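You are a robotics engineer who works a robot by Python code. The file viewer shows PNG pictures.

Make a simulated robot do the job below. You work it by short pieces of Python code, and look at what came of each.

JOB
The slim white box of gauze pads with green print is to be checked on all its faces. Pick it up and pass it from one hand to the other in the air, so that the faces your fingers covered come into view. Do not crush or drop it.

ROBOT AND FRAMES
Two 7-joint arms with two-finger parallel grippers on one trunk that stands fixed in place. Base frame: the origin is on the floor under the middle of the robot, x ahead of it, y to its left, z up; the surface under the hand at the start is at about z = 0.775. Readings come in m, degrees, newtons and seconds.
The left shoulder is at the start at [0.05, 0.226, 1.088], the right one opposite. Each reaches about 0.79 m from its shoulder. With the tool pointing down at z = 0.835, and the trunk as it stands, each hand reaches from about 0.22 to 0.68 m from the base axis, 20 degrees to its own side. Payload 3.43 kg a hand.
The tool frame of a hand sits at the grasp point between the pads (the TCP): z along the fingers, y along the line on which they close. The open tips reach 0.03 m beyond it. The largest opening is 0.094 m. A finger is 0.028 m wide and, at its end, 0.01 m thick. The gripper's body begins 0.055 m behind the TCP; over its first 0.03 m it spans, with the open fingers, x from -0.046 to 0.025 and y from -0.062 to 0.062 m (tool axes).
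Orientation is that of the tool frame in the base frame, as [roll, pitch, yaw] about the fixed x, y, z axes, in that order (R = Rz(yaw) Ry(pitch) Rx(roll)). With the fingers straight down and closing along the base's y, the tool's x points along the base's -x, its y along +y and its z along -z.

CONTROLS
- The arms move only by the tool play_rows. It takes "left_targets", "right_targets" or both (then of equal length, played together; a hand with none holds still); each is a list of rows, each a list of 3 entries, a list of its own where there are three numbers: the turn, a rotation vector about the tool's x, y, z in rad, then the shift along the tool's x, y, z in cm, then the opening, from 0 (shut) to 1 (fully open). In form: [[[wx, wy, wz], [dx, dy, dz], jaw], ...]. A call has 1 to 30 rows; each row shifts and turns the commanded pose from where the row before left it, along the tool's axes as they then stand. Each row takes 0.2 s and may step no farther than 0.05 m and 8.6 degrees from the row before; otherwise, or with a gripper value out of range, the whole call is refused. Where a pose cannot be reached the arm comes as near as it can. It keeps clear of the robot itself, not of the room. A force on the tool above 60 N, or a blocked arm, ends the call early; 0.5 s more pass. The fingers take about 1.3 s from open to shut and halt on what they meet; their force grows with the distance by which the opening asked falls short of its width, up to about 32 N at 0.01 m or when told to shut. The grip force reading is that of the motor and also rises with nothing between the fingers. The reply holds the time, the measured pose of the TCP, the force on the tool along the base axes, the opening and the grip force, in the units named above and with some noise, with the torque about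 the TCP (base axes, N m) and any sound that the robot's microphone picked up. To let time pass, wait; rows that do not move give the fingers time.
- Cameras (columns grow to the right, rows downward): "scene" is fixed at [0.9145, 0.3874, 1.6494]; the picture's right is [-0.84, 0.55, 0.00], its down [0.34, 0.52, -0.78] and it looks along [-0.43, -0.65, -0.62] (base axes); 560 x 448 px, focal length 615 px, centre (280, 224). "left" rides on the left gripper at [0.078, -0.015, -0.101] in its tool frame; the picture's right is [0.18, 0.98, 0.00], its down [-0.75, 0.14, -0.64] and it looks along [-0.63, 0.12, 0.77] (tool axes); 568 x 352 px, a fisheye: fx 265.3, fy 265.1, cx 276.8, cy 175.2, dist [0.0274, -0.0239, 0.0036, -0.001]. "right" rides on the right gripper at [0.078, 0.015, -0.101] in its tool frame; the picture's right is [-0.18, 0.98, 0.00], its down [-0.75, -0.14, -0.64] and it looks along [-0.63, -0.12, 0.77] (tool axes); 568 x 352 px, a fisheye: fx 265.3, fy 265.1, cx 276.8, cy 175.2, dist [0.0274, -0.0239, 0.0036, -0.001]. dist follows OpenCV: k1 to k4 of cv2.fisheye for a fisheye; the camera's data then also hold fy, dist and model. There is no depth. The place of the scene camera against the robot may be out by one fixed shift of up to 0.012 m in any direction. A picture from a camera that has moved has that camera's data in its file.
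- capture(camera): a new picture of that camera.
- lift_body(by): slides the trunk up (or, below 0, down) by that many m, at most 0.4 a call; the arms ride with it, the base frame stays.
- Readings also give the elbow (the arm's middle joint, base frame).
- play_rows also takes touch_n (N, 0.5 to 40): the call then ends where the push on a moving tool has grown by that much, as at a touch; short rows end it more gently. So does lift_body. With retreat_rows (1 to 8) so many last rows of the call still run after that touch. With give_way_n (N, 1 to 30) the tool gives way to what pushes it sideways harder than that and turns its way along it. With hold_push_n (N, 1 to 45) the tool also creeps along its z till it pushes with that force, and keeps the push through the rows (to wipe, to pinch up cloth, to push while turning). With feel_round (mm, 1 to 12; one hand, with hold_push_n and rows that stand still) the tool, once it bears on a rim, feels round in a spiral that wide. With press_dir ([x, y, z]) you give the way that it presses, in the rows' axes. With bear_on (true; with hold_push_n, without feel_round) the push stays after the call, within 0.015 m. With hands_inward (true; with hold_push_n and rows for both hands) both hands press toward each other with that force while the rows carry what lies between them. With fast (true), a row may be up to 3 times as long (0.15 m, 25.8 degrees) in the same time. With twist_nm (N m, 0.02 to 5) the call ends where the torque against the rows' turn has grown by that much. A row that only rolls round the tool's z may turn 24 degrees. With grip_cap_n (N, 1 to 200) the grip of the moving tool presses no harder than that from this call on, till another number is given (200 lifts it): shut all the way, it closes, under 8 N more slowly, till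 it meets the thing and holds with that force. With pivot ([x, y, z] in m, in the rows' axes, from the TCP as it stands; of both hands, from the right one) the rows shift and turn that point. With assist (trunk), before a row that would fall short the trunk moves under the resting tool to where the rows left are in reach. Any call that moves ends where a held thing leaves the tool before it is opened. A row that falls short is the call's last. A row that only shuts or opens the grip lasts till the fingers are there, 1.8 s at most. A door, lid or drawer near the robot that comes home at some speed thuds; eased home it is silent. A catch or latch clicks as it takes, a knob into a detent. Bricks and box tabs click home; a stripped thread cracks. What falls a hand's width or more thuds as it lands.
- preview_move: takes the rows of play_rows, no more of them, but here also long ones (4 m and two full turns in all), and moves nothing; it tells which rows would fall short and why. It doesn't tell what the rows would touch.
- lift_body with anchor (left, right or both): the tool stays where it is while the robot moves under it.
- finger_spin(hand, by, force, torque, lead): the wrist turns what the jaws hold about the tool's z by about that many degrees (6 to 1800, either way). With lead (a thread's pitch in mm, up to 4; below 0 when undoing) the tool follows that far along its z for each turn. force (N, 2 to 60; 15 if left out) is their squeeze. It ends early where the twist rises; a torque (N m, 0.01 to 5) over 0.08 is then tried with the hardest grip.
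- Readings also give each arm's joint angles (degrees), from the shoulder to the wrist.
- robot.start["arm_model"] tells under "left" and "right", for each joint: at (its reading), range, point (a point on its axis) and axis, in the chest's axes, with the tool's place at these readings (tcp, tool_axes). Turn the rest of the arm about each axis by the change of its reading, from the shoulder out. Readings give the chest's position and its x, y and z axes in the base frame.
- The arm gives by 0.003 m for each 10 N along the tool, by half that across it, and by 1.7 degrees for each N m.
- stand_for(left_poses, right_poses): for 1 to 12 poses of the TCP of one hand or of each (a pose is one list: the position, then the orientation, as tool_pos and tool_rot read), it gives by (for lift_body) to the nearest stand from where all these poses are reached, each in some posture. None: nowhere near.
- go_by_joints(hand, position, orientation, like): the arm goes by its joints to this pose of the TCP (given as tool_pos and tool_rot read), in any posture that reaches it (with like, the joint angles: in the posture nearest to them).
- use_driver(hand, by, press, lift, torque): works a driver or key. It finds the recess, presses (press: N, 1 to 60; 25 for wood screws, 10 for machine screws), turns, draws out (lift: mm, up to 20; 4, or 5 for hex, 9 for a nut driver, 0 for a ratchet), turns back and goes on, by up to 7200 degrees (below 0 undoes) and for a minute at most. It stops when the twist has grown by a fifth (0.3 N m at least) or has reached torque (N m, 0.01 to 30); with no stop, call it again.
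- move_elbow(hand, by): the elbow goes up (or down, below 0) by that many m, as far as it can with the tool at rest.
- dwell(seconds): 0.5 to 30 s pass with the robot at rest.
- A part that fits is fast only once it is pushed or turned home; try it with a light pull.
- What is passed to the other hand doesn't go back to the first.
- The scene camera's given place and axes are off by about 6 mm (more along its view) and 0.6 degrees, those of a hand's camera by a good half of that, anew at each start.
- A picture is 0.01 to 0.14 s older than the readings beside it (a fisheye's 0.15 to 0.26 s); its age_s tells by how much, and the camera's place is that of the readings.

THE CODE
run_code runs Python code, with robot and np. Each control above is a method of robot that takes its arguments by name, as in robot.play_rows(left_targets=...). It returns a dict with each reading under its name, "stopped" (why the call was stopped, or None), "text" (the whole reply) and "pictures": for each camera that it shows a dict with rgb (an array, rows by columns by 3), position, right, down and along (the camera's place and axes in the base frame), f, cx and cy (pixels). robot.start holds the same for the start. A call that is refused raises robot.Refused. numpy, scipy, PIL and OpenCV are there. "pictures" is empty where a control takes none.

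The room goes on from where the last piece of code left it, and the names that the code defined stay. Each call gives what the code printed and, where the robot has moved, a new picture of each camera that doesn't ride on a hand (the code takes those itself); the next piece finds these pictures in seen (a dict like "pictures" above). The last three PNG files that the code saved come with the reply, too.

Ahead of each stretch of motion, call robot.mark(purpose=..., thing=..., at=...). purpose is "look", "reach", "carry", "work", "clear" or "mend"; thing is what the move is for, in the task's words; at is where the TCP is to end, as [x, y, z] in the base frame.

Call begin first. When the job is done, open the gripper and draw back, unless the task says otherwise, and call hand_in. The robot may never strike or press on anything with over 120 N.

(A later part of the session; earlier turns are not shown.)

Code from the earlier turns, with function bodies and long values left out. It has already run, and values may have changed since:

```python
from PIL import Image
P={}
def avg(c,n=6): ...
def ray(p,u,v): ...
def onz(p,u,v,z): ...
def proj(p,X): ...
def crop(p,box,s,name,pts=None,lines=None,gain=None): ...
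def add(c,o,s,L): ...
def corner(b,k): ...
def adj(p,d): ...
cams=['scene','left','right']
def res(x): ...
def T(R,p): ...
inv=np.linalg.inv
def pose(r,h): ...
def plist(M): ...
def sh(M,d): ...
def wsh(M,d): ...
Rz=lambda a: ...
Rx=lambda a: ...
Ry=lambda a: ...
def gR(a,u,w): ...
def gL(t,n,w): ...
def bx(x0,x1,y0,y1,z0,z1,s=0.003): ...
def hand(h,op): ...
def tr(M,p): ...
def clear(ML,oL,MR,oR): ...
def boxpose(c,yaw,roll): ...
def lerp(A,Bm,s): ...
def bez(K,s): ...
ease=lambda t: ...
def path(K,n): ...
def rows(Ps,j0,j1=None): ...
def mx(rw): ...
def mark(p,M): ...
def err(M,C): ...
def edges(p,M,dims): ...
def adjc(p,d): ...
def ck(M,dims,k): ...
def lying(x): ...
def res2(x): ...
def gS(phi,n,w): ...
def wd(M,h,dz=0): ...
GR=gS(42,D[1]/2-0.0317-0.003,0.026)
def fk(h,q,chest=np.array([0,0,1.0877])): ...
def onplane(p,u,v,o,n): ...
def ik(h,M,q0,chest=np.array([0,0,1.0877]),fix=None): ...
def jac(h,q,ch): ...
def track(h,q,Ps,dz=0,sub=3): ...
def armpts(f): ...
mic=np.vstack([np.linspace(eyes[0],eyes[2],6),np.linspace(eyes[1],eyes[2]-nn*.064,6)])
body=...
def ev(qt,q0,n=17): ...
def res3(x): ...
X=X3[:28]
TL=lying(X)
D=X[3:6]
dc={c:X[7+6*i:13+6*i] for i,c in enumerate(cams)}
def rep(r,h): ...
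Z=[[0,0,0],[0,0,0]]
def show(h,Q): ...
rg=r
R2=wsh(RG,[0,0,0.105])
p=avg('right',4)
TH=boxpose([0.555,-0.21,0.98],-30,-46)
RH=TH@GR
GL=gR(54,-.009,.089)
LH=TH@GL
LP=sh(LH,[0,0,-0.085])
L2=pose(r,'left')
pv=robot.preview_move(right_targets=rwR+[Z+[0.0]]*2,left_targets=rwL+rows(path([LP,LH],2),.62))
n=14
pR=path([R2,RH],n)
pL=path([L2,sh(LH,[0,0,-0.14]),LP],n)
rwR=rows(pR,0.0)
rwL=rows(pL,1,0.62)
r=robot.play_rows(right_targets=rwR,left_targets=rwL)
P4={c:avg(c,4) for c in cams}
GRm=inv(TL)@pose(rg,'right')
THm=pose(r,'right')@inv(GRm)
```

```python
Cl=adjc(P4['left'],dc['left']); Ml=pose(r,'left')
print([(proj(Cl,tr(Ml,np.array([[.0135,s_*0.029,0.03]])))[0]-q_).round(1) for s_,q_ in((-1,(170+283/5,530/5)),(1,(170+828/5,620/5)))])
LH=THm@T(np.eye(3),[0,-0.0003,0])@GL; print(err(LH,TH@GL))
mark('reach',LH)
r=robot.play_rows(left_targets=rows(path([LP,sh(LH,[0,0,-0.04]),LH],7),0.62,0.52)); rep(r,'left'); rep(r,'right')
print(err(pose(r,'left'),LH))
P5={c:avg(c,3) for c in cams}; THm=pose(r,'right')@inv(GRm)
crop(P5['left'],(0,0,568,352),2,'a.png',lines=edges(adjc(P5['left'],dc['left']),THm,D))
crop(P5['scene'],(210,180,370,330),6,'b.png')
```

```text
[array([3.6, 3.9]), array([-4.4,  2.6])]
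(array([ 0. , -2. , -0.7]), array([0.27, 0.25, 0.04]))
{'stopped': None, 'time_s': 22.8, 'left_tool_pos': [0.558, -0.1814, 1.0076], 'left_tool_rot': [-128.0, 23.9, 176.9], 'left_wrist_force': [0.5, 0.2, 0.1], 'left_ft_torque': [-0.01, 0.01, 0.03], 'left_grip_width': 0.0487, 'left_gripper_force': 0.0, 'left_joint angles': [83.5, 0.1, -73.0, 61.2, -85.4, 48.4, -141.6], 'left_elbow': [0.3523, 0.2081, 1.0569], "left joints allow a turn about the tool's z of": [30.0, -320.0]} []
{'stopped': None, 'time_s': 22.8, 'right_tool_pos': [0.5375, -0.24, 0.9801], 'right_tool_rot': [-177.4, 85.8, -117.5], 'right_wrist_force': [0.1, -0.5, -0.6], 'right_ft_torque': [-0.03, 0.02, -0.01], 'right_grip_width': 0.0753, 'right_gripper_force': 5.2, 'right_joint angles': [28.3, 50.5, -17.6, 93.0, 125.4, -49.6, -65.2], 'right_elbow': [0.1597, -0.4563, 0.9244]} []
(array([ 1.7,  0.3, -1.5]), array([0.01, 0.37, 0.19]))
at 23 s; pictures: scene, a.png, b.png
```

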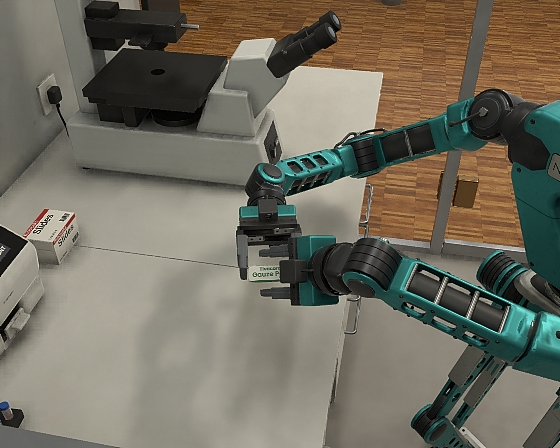

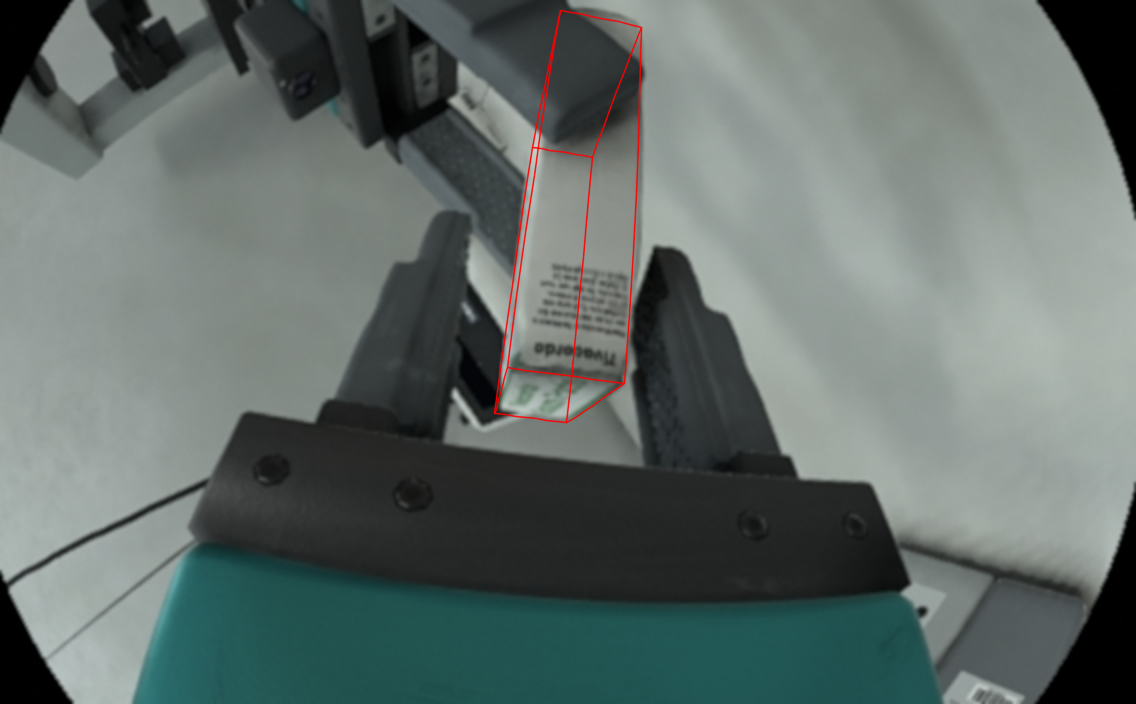

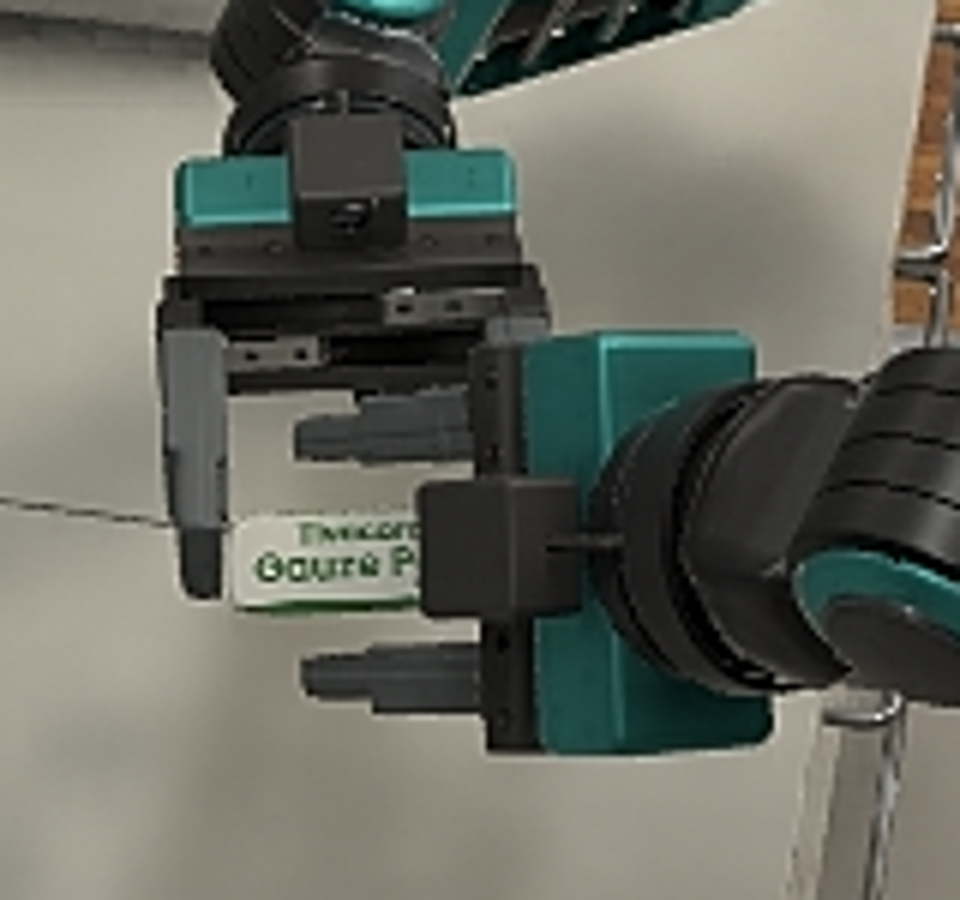

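```python
r=robot.play_rows(left_targets=[Z+[0.0]],grip_cap_n=7); rep(r,'left'); rep(r,'right')
P6={c:avg(c,3) for c in cams}; THm=pose(r,'right')@inv(GRm); r6=r
crop(P6['left'],(0,0,568,352),2,'a.png',lines=edges(adjc(P6['left'],dc['left']),THm,D))
crop(P6['scene'],(210,180,370,330),6,'b.png')
GLm=inv(THm)@pose(r,'left'); print(err(GLm,GL))
qR=np.array(r['right_joint angles'])
for RB in(sh(RH,[0,0,-0.11]),wsh(sh(RH,[0,0,-0.11]),[0.02,-0.012,0.015])):
    Q=track('right',qR,path([RH,RB],4)); show('right',Q[-1:]); f=fk('right',Q[-1]); print(f[1][5].round(3),np.linalg.norm(armpts(f)[:,None]-np.vstack([mic,body]),axis=2).min())
```

```text
{'stopped': None, 'time_s': 24.6, 'left_tool_pos': [0.5593, -0.1824, 1.0068], 'left_tool_rot': [-127.9, 24.0, 177.2], 'left_wrist_force': [-0.2, -0.8, -0.5], 'left_mean force': [-0.07, -0.08, 0.12], 'left_ft_torque': [-0.01, 0.04, 0.01], 'left_grip_width': 0.0298, 'left_gripper_force': 8.3, 'left_joint angles': [83.6, 0.1, -73.2, 61.5, -85.8, 48.1, -141.0], 'left_elbow': [0.3523, 0.2081, 1.0569], "left joints allow a turn about the tool's z of": [30.0, -320.0]} []
{'stopped': None, 'time_s': 24.6, 'right_tool_pos': [0.5375, -0.2399, 0.98], 'right_tool_rot': [-177.4, 85.9, -117.5], 'right_wrist_force': [1.0, 0.5, -0.5], 'right_mean force': [0.1, 0.12, -0.28], 'right_ft_torque': [-0.02, -0.01, -0.04], 'right_grip_width': 0.0756, 'right_gripper_force': 5.5, 'right_joint angles': [28.3, 50.4, -17.6, 93.0, 125.4, -49.6, -65.2], 'right_elbow': [0.1597, -0.4563, 0.9244]} []
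(array([ 0.8,  0.5, -0. ]), array([-0.01,  0.23,  0.28]))
right [ 11.  60.   1.  92. 138. -60. -73.] [ 0.099 -0.49   0.944]
[ 0.388 -0.499  1.   ] 0.1778453807681833
right [ 20.  60.  -4.  86. 137. -64. -71.] [ 0.122 -0.487  0.95 ]
[ 0.408 -0.511  1.015] 0.17558639996067096
at 25 s; pictures: scene, a.png, b.png
```

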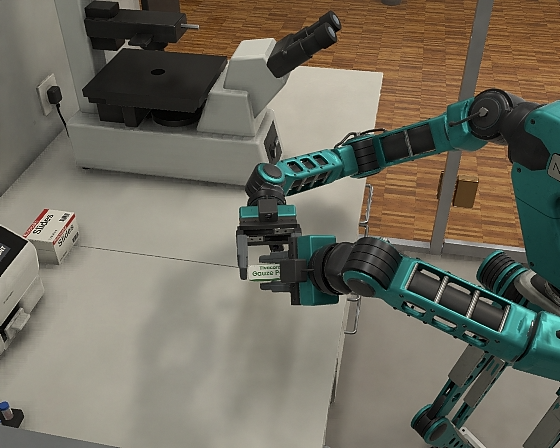

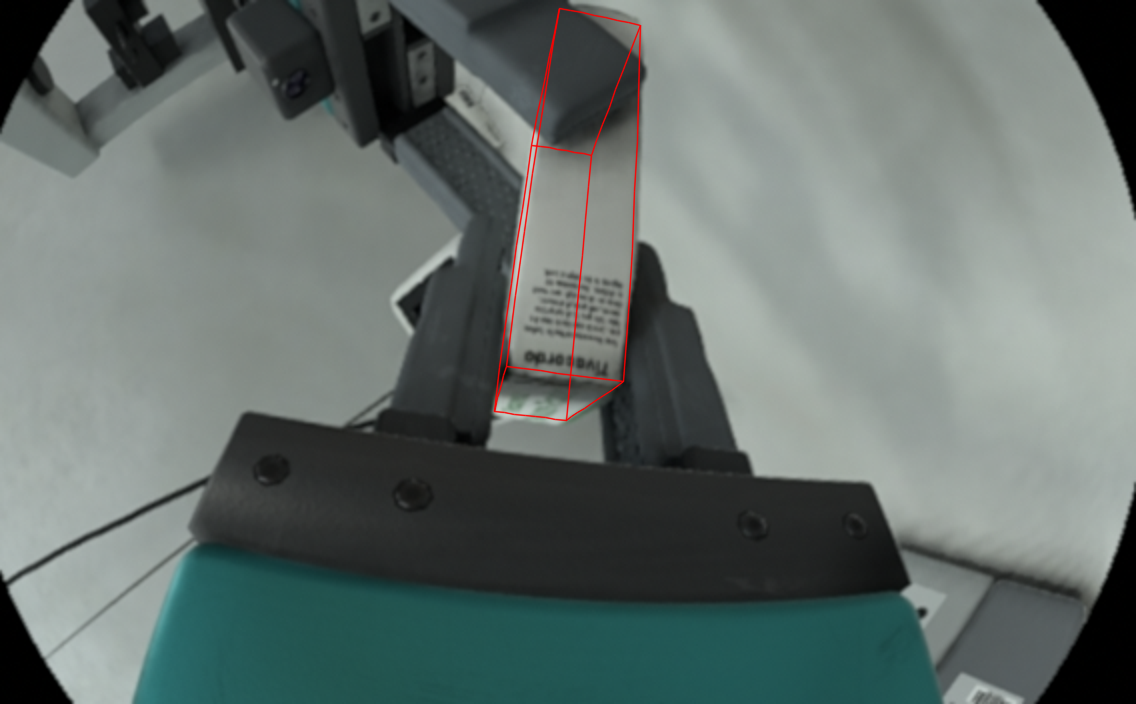

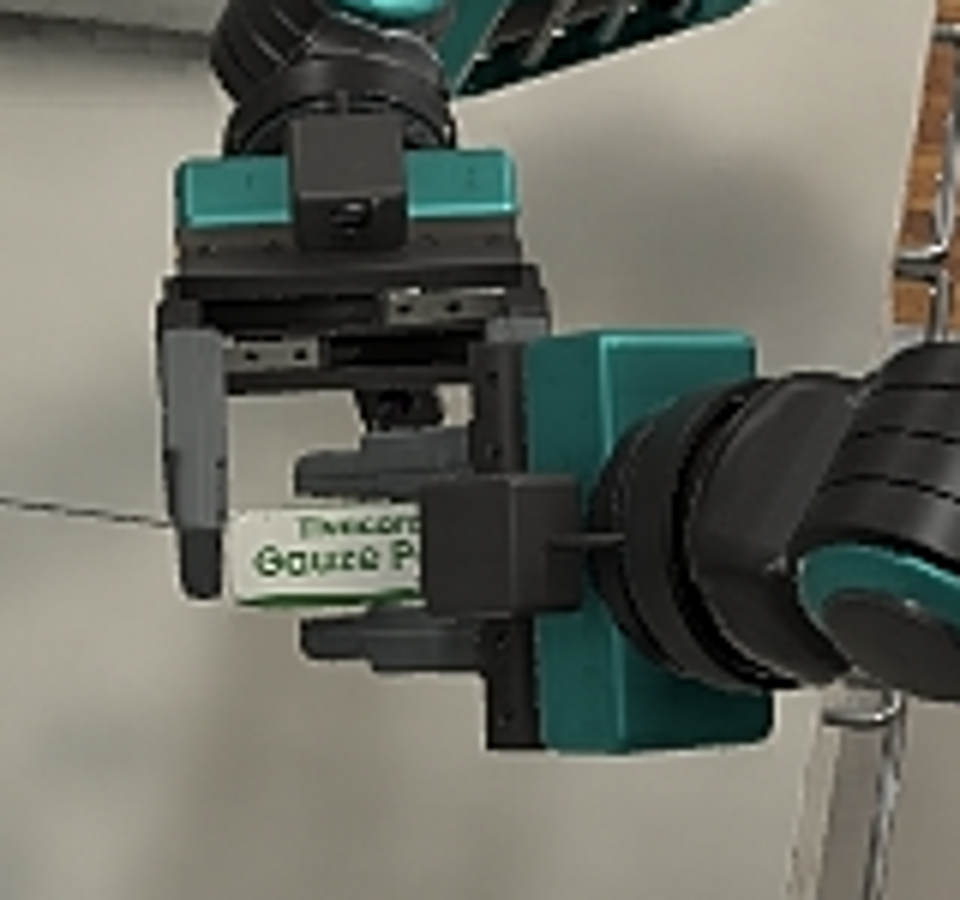

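```python
RB=wsh(sh(RH,[0,0,-0.115]),[0.022,-0.013,0.01])
mark('clear',RB)
rw=[Z+[1.0]]+rows(path([RH,sh(RH,[0,0,-0.07]),RB],8),1.0); print(mx(rw))
r=robot.play_rows(right_targets=rw); rep(r,'left'); rep(r,'right')
P7={c:avg(c,4) for c in cams}; r7=r; Tb=pose(r,'left')@inv(GLm)
crop(P7['left'],(170,0,400,230),4,'a.png',lines=edges(adjc(P7['left'],dc['left']),Tb,D))
crop(P7['right'],(0,0,568,352),2,'b.png',lines=edges(adjc(P7['right'],dc['right']),Tb,D))
crop(P7['right'],(210,30,350,140),8,'c.png',gain=1)
```

```text
(np.float64(0.0), np.float64(2.35))
{'stopped': None, 'time_s': 27.3, 'left_tool_pos': [0.5593, -0.1824, 1.0067], 'left_tool_rot': [-127.9, 24.0, 177.2], 'left_wrist_force': [-1.0, -1.3, 0.6], 'left_ft_torque': [0.0, -0.01, -0.04], 'left_grip_width': 0.0298, 'left_gripper_force': 7.8, 'left_joint angles': [83.8, 0.1, -73.2, 61.4, -85.8, 48.3, -141.0], 'left_elbow': [0.3523, 0.2081, 1.0569]} []
{'stopped': None, 'time_s': 27.3, 'right_tool_pos': [0.5009, -0.352, 0.9982], 'right_tool_rot': [-177.4, 85.9, -117.5], 'right_wrist_force': [0.4, -0.5, -0.1], 'right_ft_torque': [-0.01, -0.01, 0.01], 'right_grip_width': 0.0939, 'right_gripper_force': 0.0, 'right_joint angles': [19.4, 59.7, -3.1, 85.7, 137.3, -64.3, -72.0], 'right_elbow': [0.1216, -0.4884, 0.9461], "right joints allow a turn about the tool's z of": [260.0, -110.0]} []
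at 27 s; pictures: scene, a.png, b.png, c.png
```

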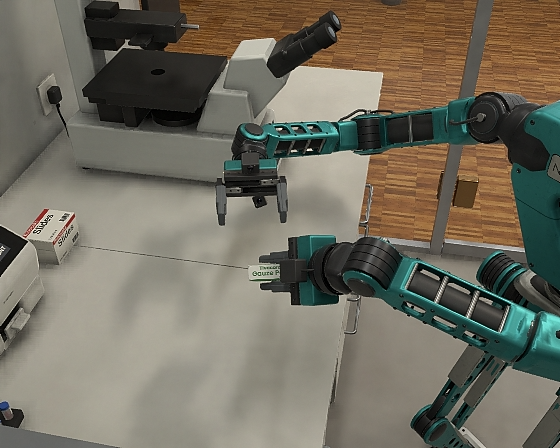

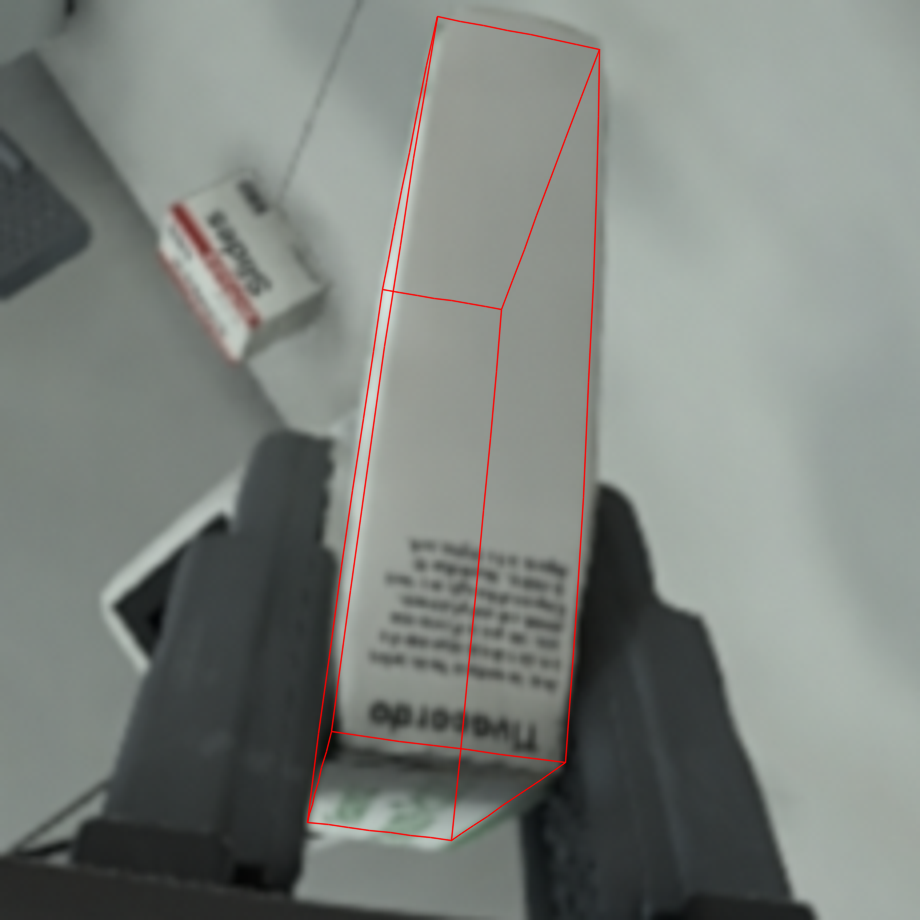

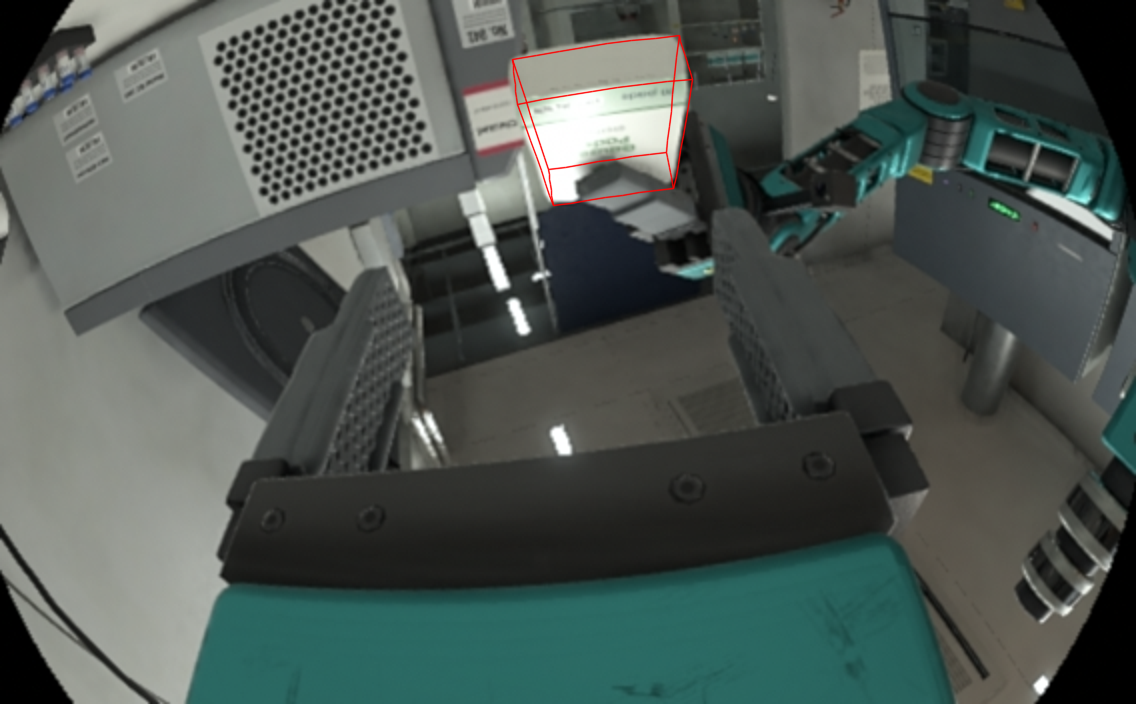

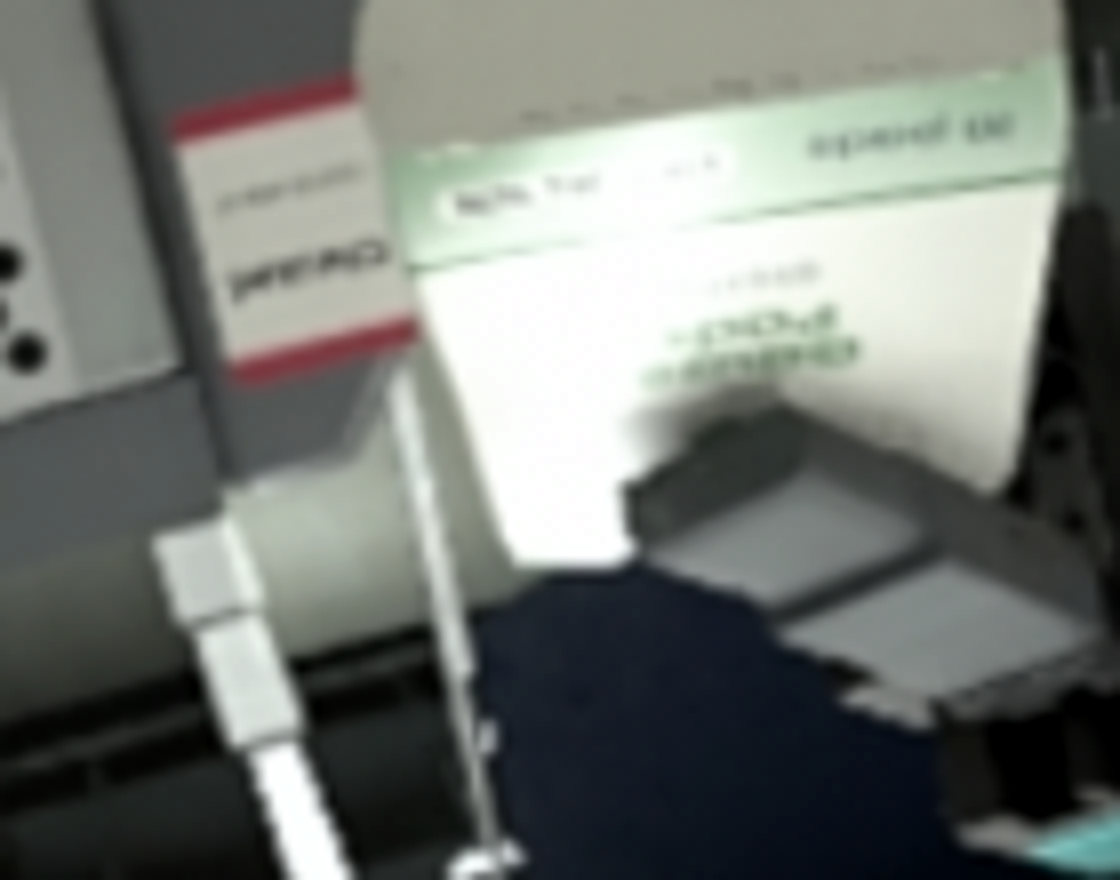

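```python
TS=T(Rz(10),[0.59,-0.14,X[6]]); LS=TS@GLm; LA=wsh(LS,[0,0,0.012])
pL=path([LH,wsh(LS,[0,0,0.09]),LA],16); rw=rows(pL,0.0); print(mx(rw))
Ql=track('left',r['left_joint angles'],pL[::2]+[LS]); show('left',Ql[-3:])
print([clear(a_,.03,RB,.094) for a_ in pL[::4]])
pv=robot.preview_move(left_targets=rw+rows([LA,wsh(LS,[0,0,-0.005])],0.0)); print(pv['text'])
if pv['text'].startswith('every') and mx(rw)[0]<8.6:
    mark('carry',LS)
    r=robot.play_rows(left_targets=rw); rep(r,'left'); print(err(pose(r,'left'),LA))
    P8={c:avg(c,4) for c in cams}; Tb=pose(r,'left')@inv(GLm); print(Tb.round(3))
    crop(P8['left'],(170,0,400,230),4,'a.png',lines=edges(adjc(P8['left'],dc['left']),Tb,D))
    crop(P8['scene'],(220,280,350,410),7,'b.png')
```

```text
(np.float64(7.68), np.float64(1.38))
left [  90.  -23. -106.   41. -114.   72.  -98.] [0.322 0.09  1.083]
left [  90.  -23. -106.   41. -114.   71.  -98.] [0.322 0.088 1.08 ]
left [  88.  -24. -107.   40. -115.   70.  -98.] [0.32  0.087 1.073]
[{}, {}, {}, {}, {}]
every row is in reach
{'stopped': None, 'time_s': 30.8, 'left_tool_pos': [0.5782, -0.1398, 0.8753], 'left_tool_rot': [179.9, 35.8, -170.5], 'left_wrist_force': [0.1, -0.2, -0.1], 'left_ft_torque': [0.06, -0.01, 0.0], 'left_grip_width': 0.0298, 'left_gripper_force': 8.2, 'left_joint angles': [89.9, -22.4, -106.3, 42.5, -114.2, 71.5, -97.1], 'left_elbow': [0.3226, 0.0926, 1.0782], "left joints allow a turn about the tool's z of": [70.0, -280.0]} []
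(array([ 1.5,  1.7, -1.2]), array([ 0.2 , -0.03,  0.13]))
[[ 0.985 -0.17  -0.001  0.588]
 [ 0.17   0.985  0.001 -0.139]
 [ 0.001 -0.002  1.     0.787]
 [ 0.     0.     0.     1.   ]]
at 31 s; pictures: scene, a.png, b.png
```

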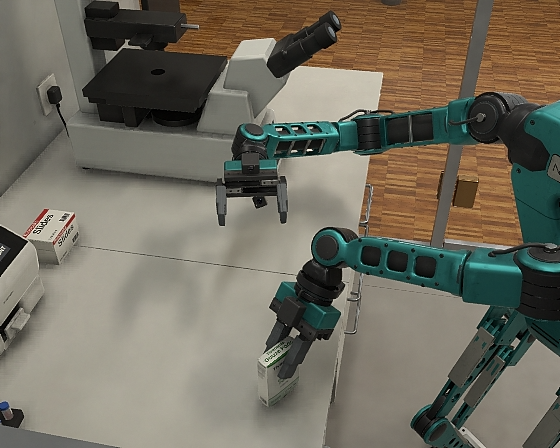

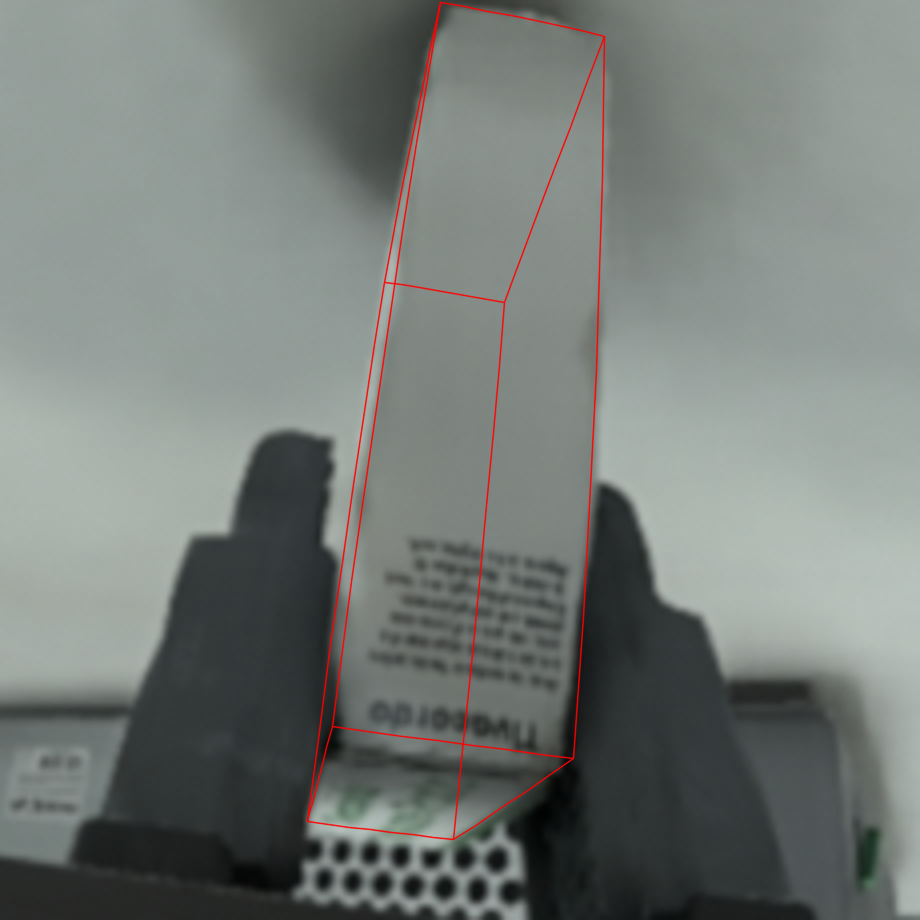

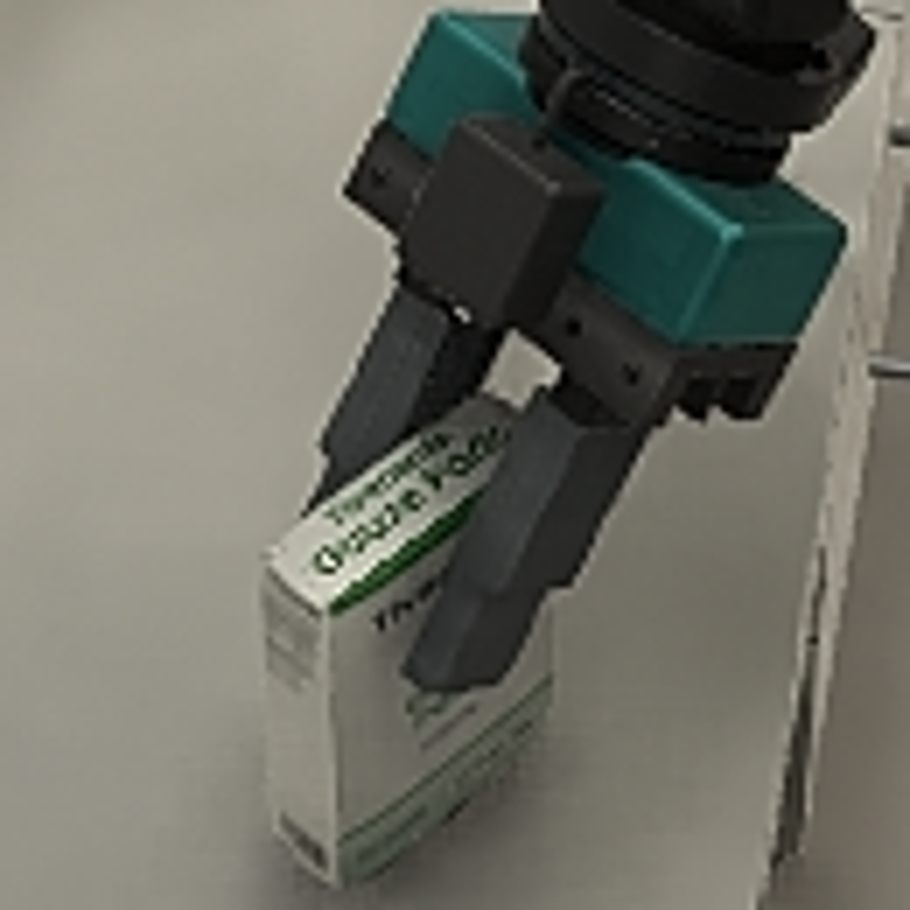

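```python
steps=[[0,.0015,-.003],[0,.0015,-.003],[0,.0005,-.002]]+[[0,0,-.001]]*10
Ps=[LA]
for d in steps: Ps.append(wsh(Ps[-1],d))
mark('carry',wsh(LS,[0,.0035,0]))
r=robot.play_rows(left_targets=rows(Ps,0.0),touch_n=2.0); print(r['text'])
P9={c:avg(c,3) for c in cams}; Tb=pose(r,'left')@inv(GLm); print(Tb.round(4))
crop(P9['left'],(170,0,400,230),4,'a.png',lines=edges(adjc(P9['left'],dc['left']),Tb,D))
crop(P9['scene'],(220,290,350,420),7,'b.png')
```

```text
time_s: 33.3
left_tool_pos: [0.5783, -0.1368, 0.8632]
left_tool_rot: [179.9, 35.9, -170.6]
left_wrist_force: [-0.2, -0.6, 0.7]
left_ft_torque: [0.0, -0.08, 0.0]
left_grip_width: 0.0298
left_gripper_force: 7.6
left_joint angles: [88.9, -21.8, -107.2, 43.3, -114.9, 70.6, -96.2]
left_elbow: [0.3262, 0.0951, 1.0766]
right_tool_pos: [0.501, -0.3515, 0.9977]
right_tool_rot: [-177.4, 86.0, -117.5]
right_wrist_force: [-0.4, 0.0, -0.3]
right_ft_torque: [-0.02, -0.02, 0.01]
right_grip_width: 0.0939
right_gripper_force: 0.1
right_joint angles: [19.3, 59.6, -3.1, 85.7, 137.3, -64.2, -72.0]
right_elbow: [0.1216, -0.4884, 0.9461]
left joints allow a turn about the tool's z of: [70.0, -280.0]
trunk travel left (down, up): [-0.114, 0.152]
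chest position: [0.001, -0.0008, 1.0857]
chest axes: [[1.0, 0.0, 0.0001], [0.0, 1.0, 0.0], [-0.0001, 0.0, 1.0]]
stopped in row 10 (left hand): the force on the tool changed by as much as was asked; the commanded pose now lies on the row's line, as far along as the tool got
[[ 0.9858 -0.1681 -0.0026  0.5881]
 [ 0.1681  0.9858  0.0011 -0.1358]
 [ 0.0023 -0.0016  1.      0.7746]
 [ 0.      0.      0.      1.    ]]
at 33 s; pictures: scene, a.png, b.png
```

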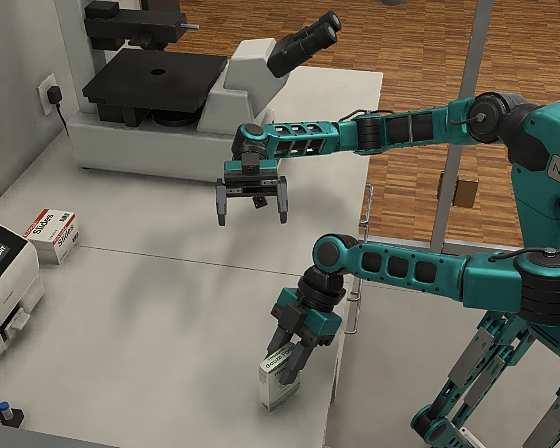

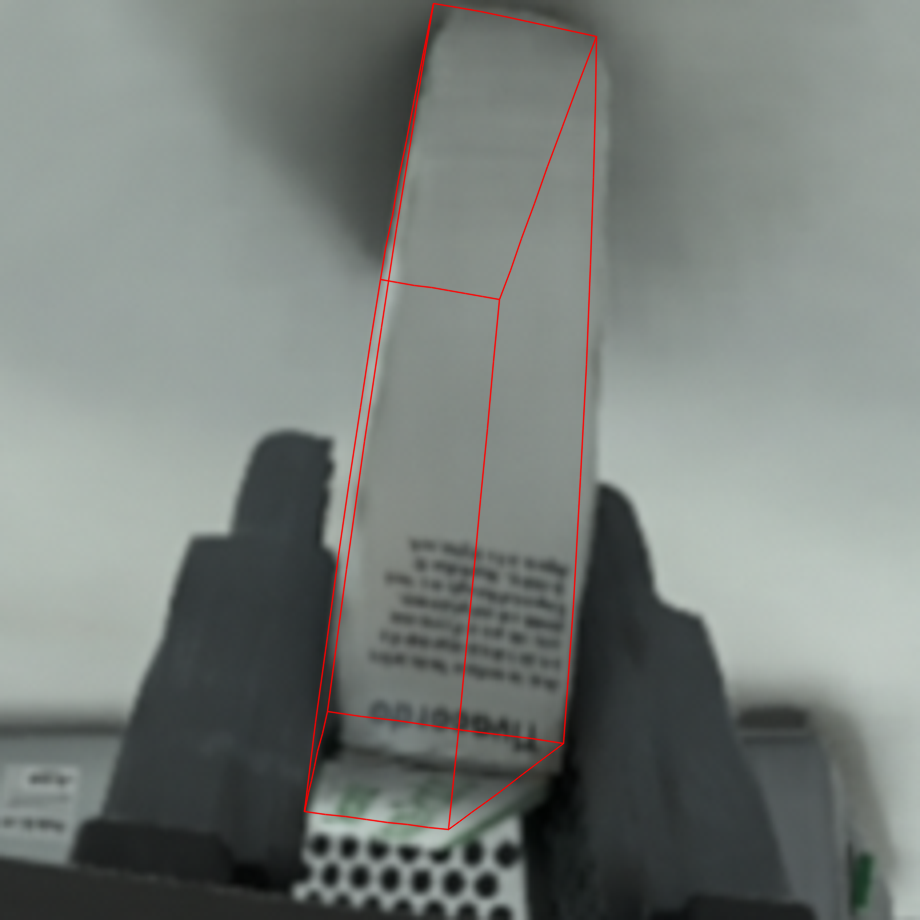

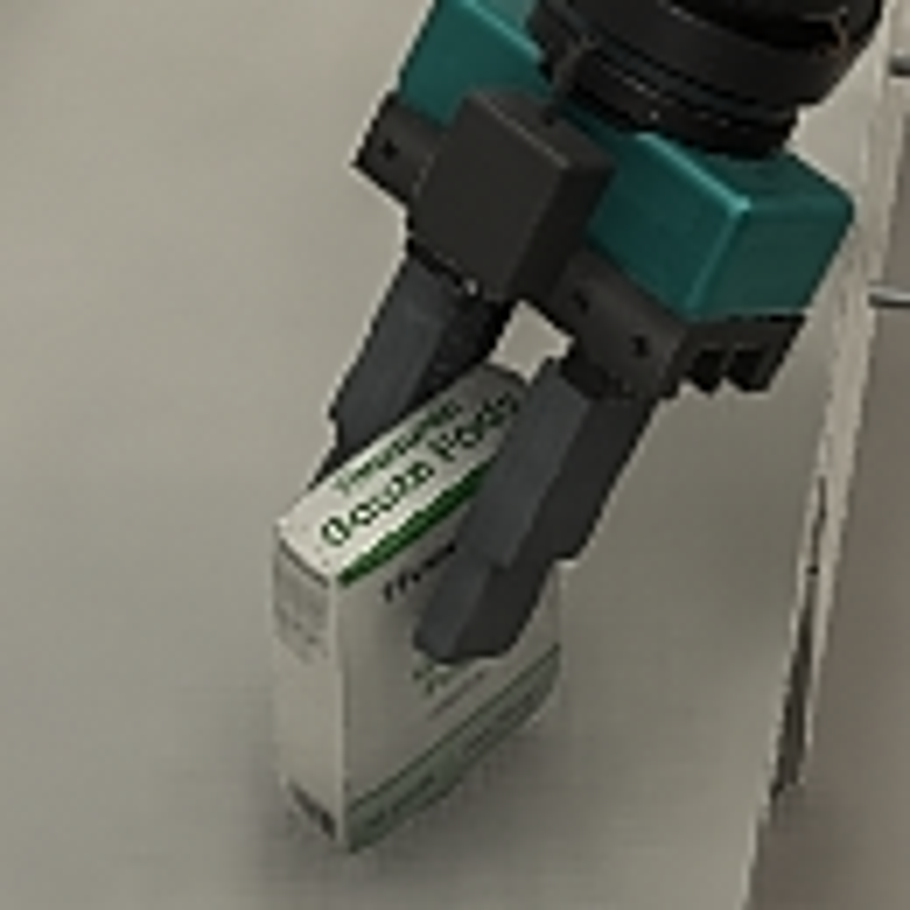

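```python
Ln=pose(r,'left'); LB=wsh(sh(Ln,[0,0,-0.125]),[0,0.015,0])
rw=[Z+[0.68]]+rows(path([Ln,sh(Ln,[0,0,-0.085]),LB],8),0.68,1.0); print(mx(rw),clear(LB,.094,RB,.094))
pv=robot.preview_move(left_targets=rw); print(pv['text'])
if pv['text'].startswith('every'):
    mark('clear',LB)
    r=robot.play_rows(left_targets=rw); print(r['text'])
    r=robot.dwell(seconds=1.0)
    Pf={c:avg(c,4) for c in cams}
    crop(Pf['left'],(0,0,568,352),2,'a.png',lines=edges(adjc(Pf['left'],dc['left']),Tb,D))
    crop(Pf['scene'],(220,300,350,430),7,'b.png')
    df=np.abs(Pf['scene']['rgb'].astype(int)-P['scene']['rgb'].astype(int)).max(2)
    Image.fromarray(np.clip(df*4,0,255).astype(np.uint8)).resize((1120,896)).save('c.png')
```

```text
(np.float64(0.0), np.float64(2.54)) {}
every row is in reach
time_s: 36.2
left_tool_pos: [0.5087, -0.1363, 0.9652]
left_tool_rot: [179.6, 35.7, -170.4]
left_wrist_force: [0.3, 0.5, -0.5]
left_ft_torque: [0.0, 0.07, -0.02]
left_grip_width: 0.0941
left_gripper_force: 0.0
left_joint angles: [103.1, -14.3, -99.6, 68.4, -109.1, 84.8, -85.7]
left_elbow: [0.3362, 0.1303, 1.1493]
right_tool_pos: [0.5018, -0.3512, 0.9983]
right_tool_rot: [-177.3, 86.1, -117.4]
right_wrist_force: [0.2, 0.3, -0.1]
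right_ft_torque: [0.0, 0.04, 0.0]
right_grip_width: 0.0939
right_gripper_force: 0.1
right_joint angles: [19.3, 59.6, -3.1, 85.7, 137.2, -64.2, -72.0]
right_elbow: [0.1216, -0.4884, 0.9461]
left joints allow a turn about the tool's z of: [80.0, -280.0]
trunk travel left (down, up): [-0.114, 0.152]
chest position: [0.001, -0.0008, 1.0858]
chest axes: [[1.0, 0.0, 0.0], [0.0, 1.0, 0.0], [0.0, 0.0, 1.0]]
at 37 s; pictures: scene, a.png, b.png, c.png
```

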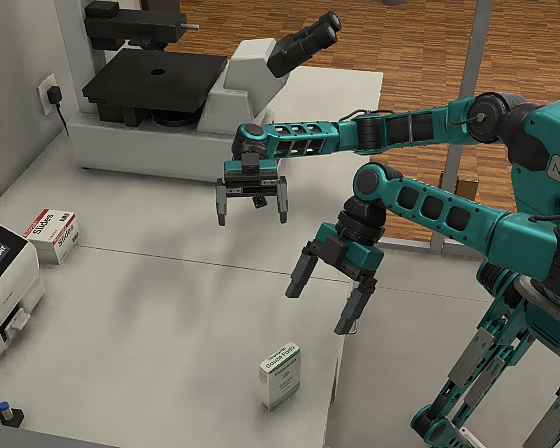

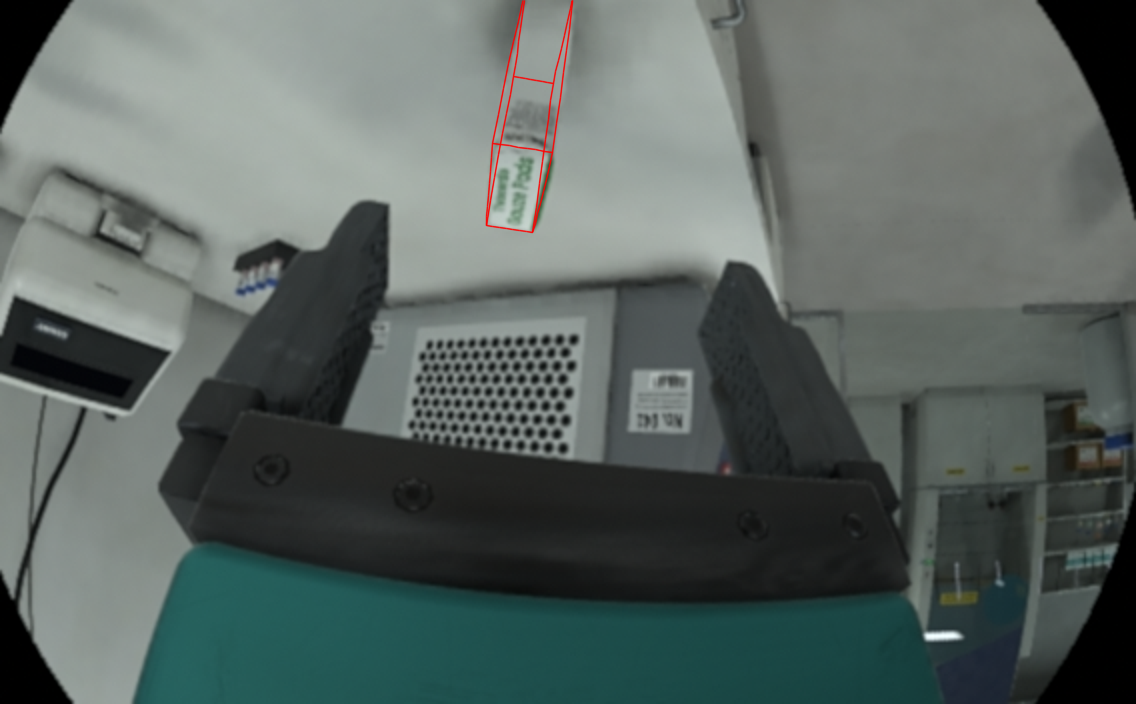

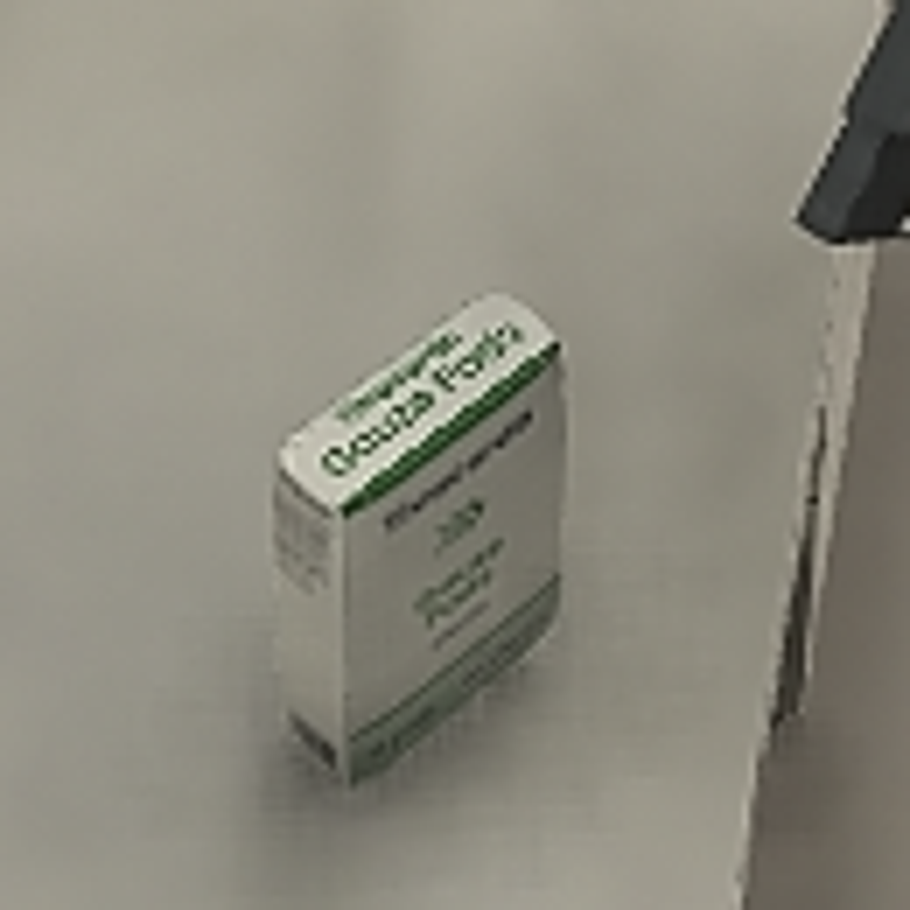

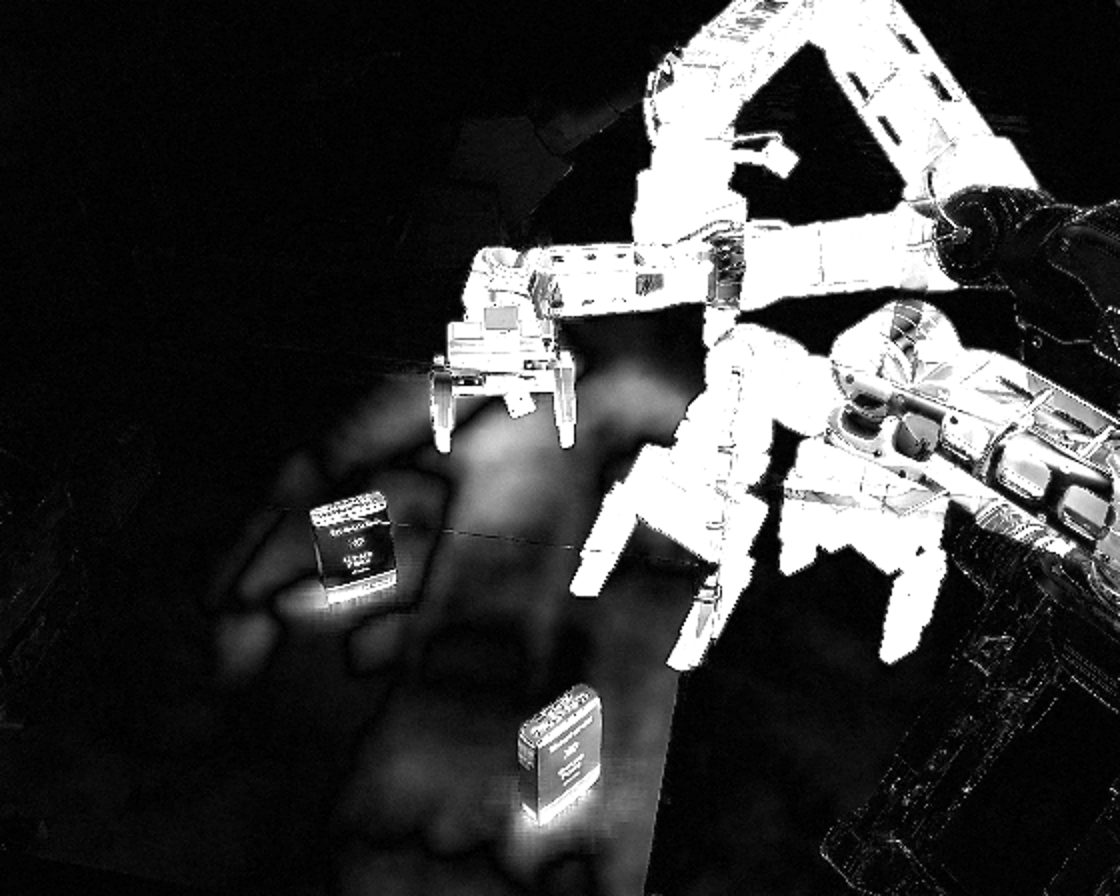

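Request:
hand_in()

```text
Handed in.
```

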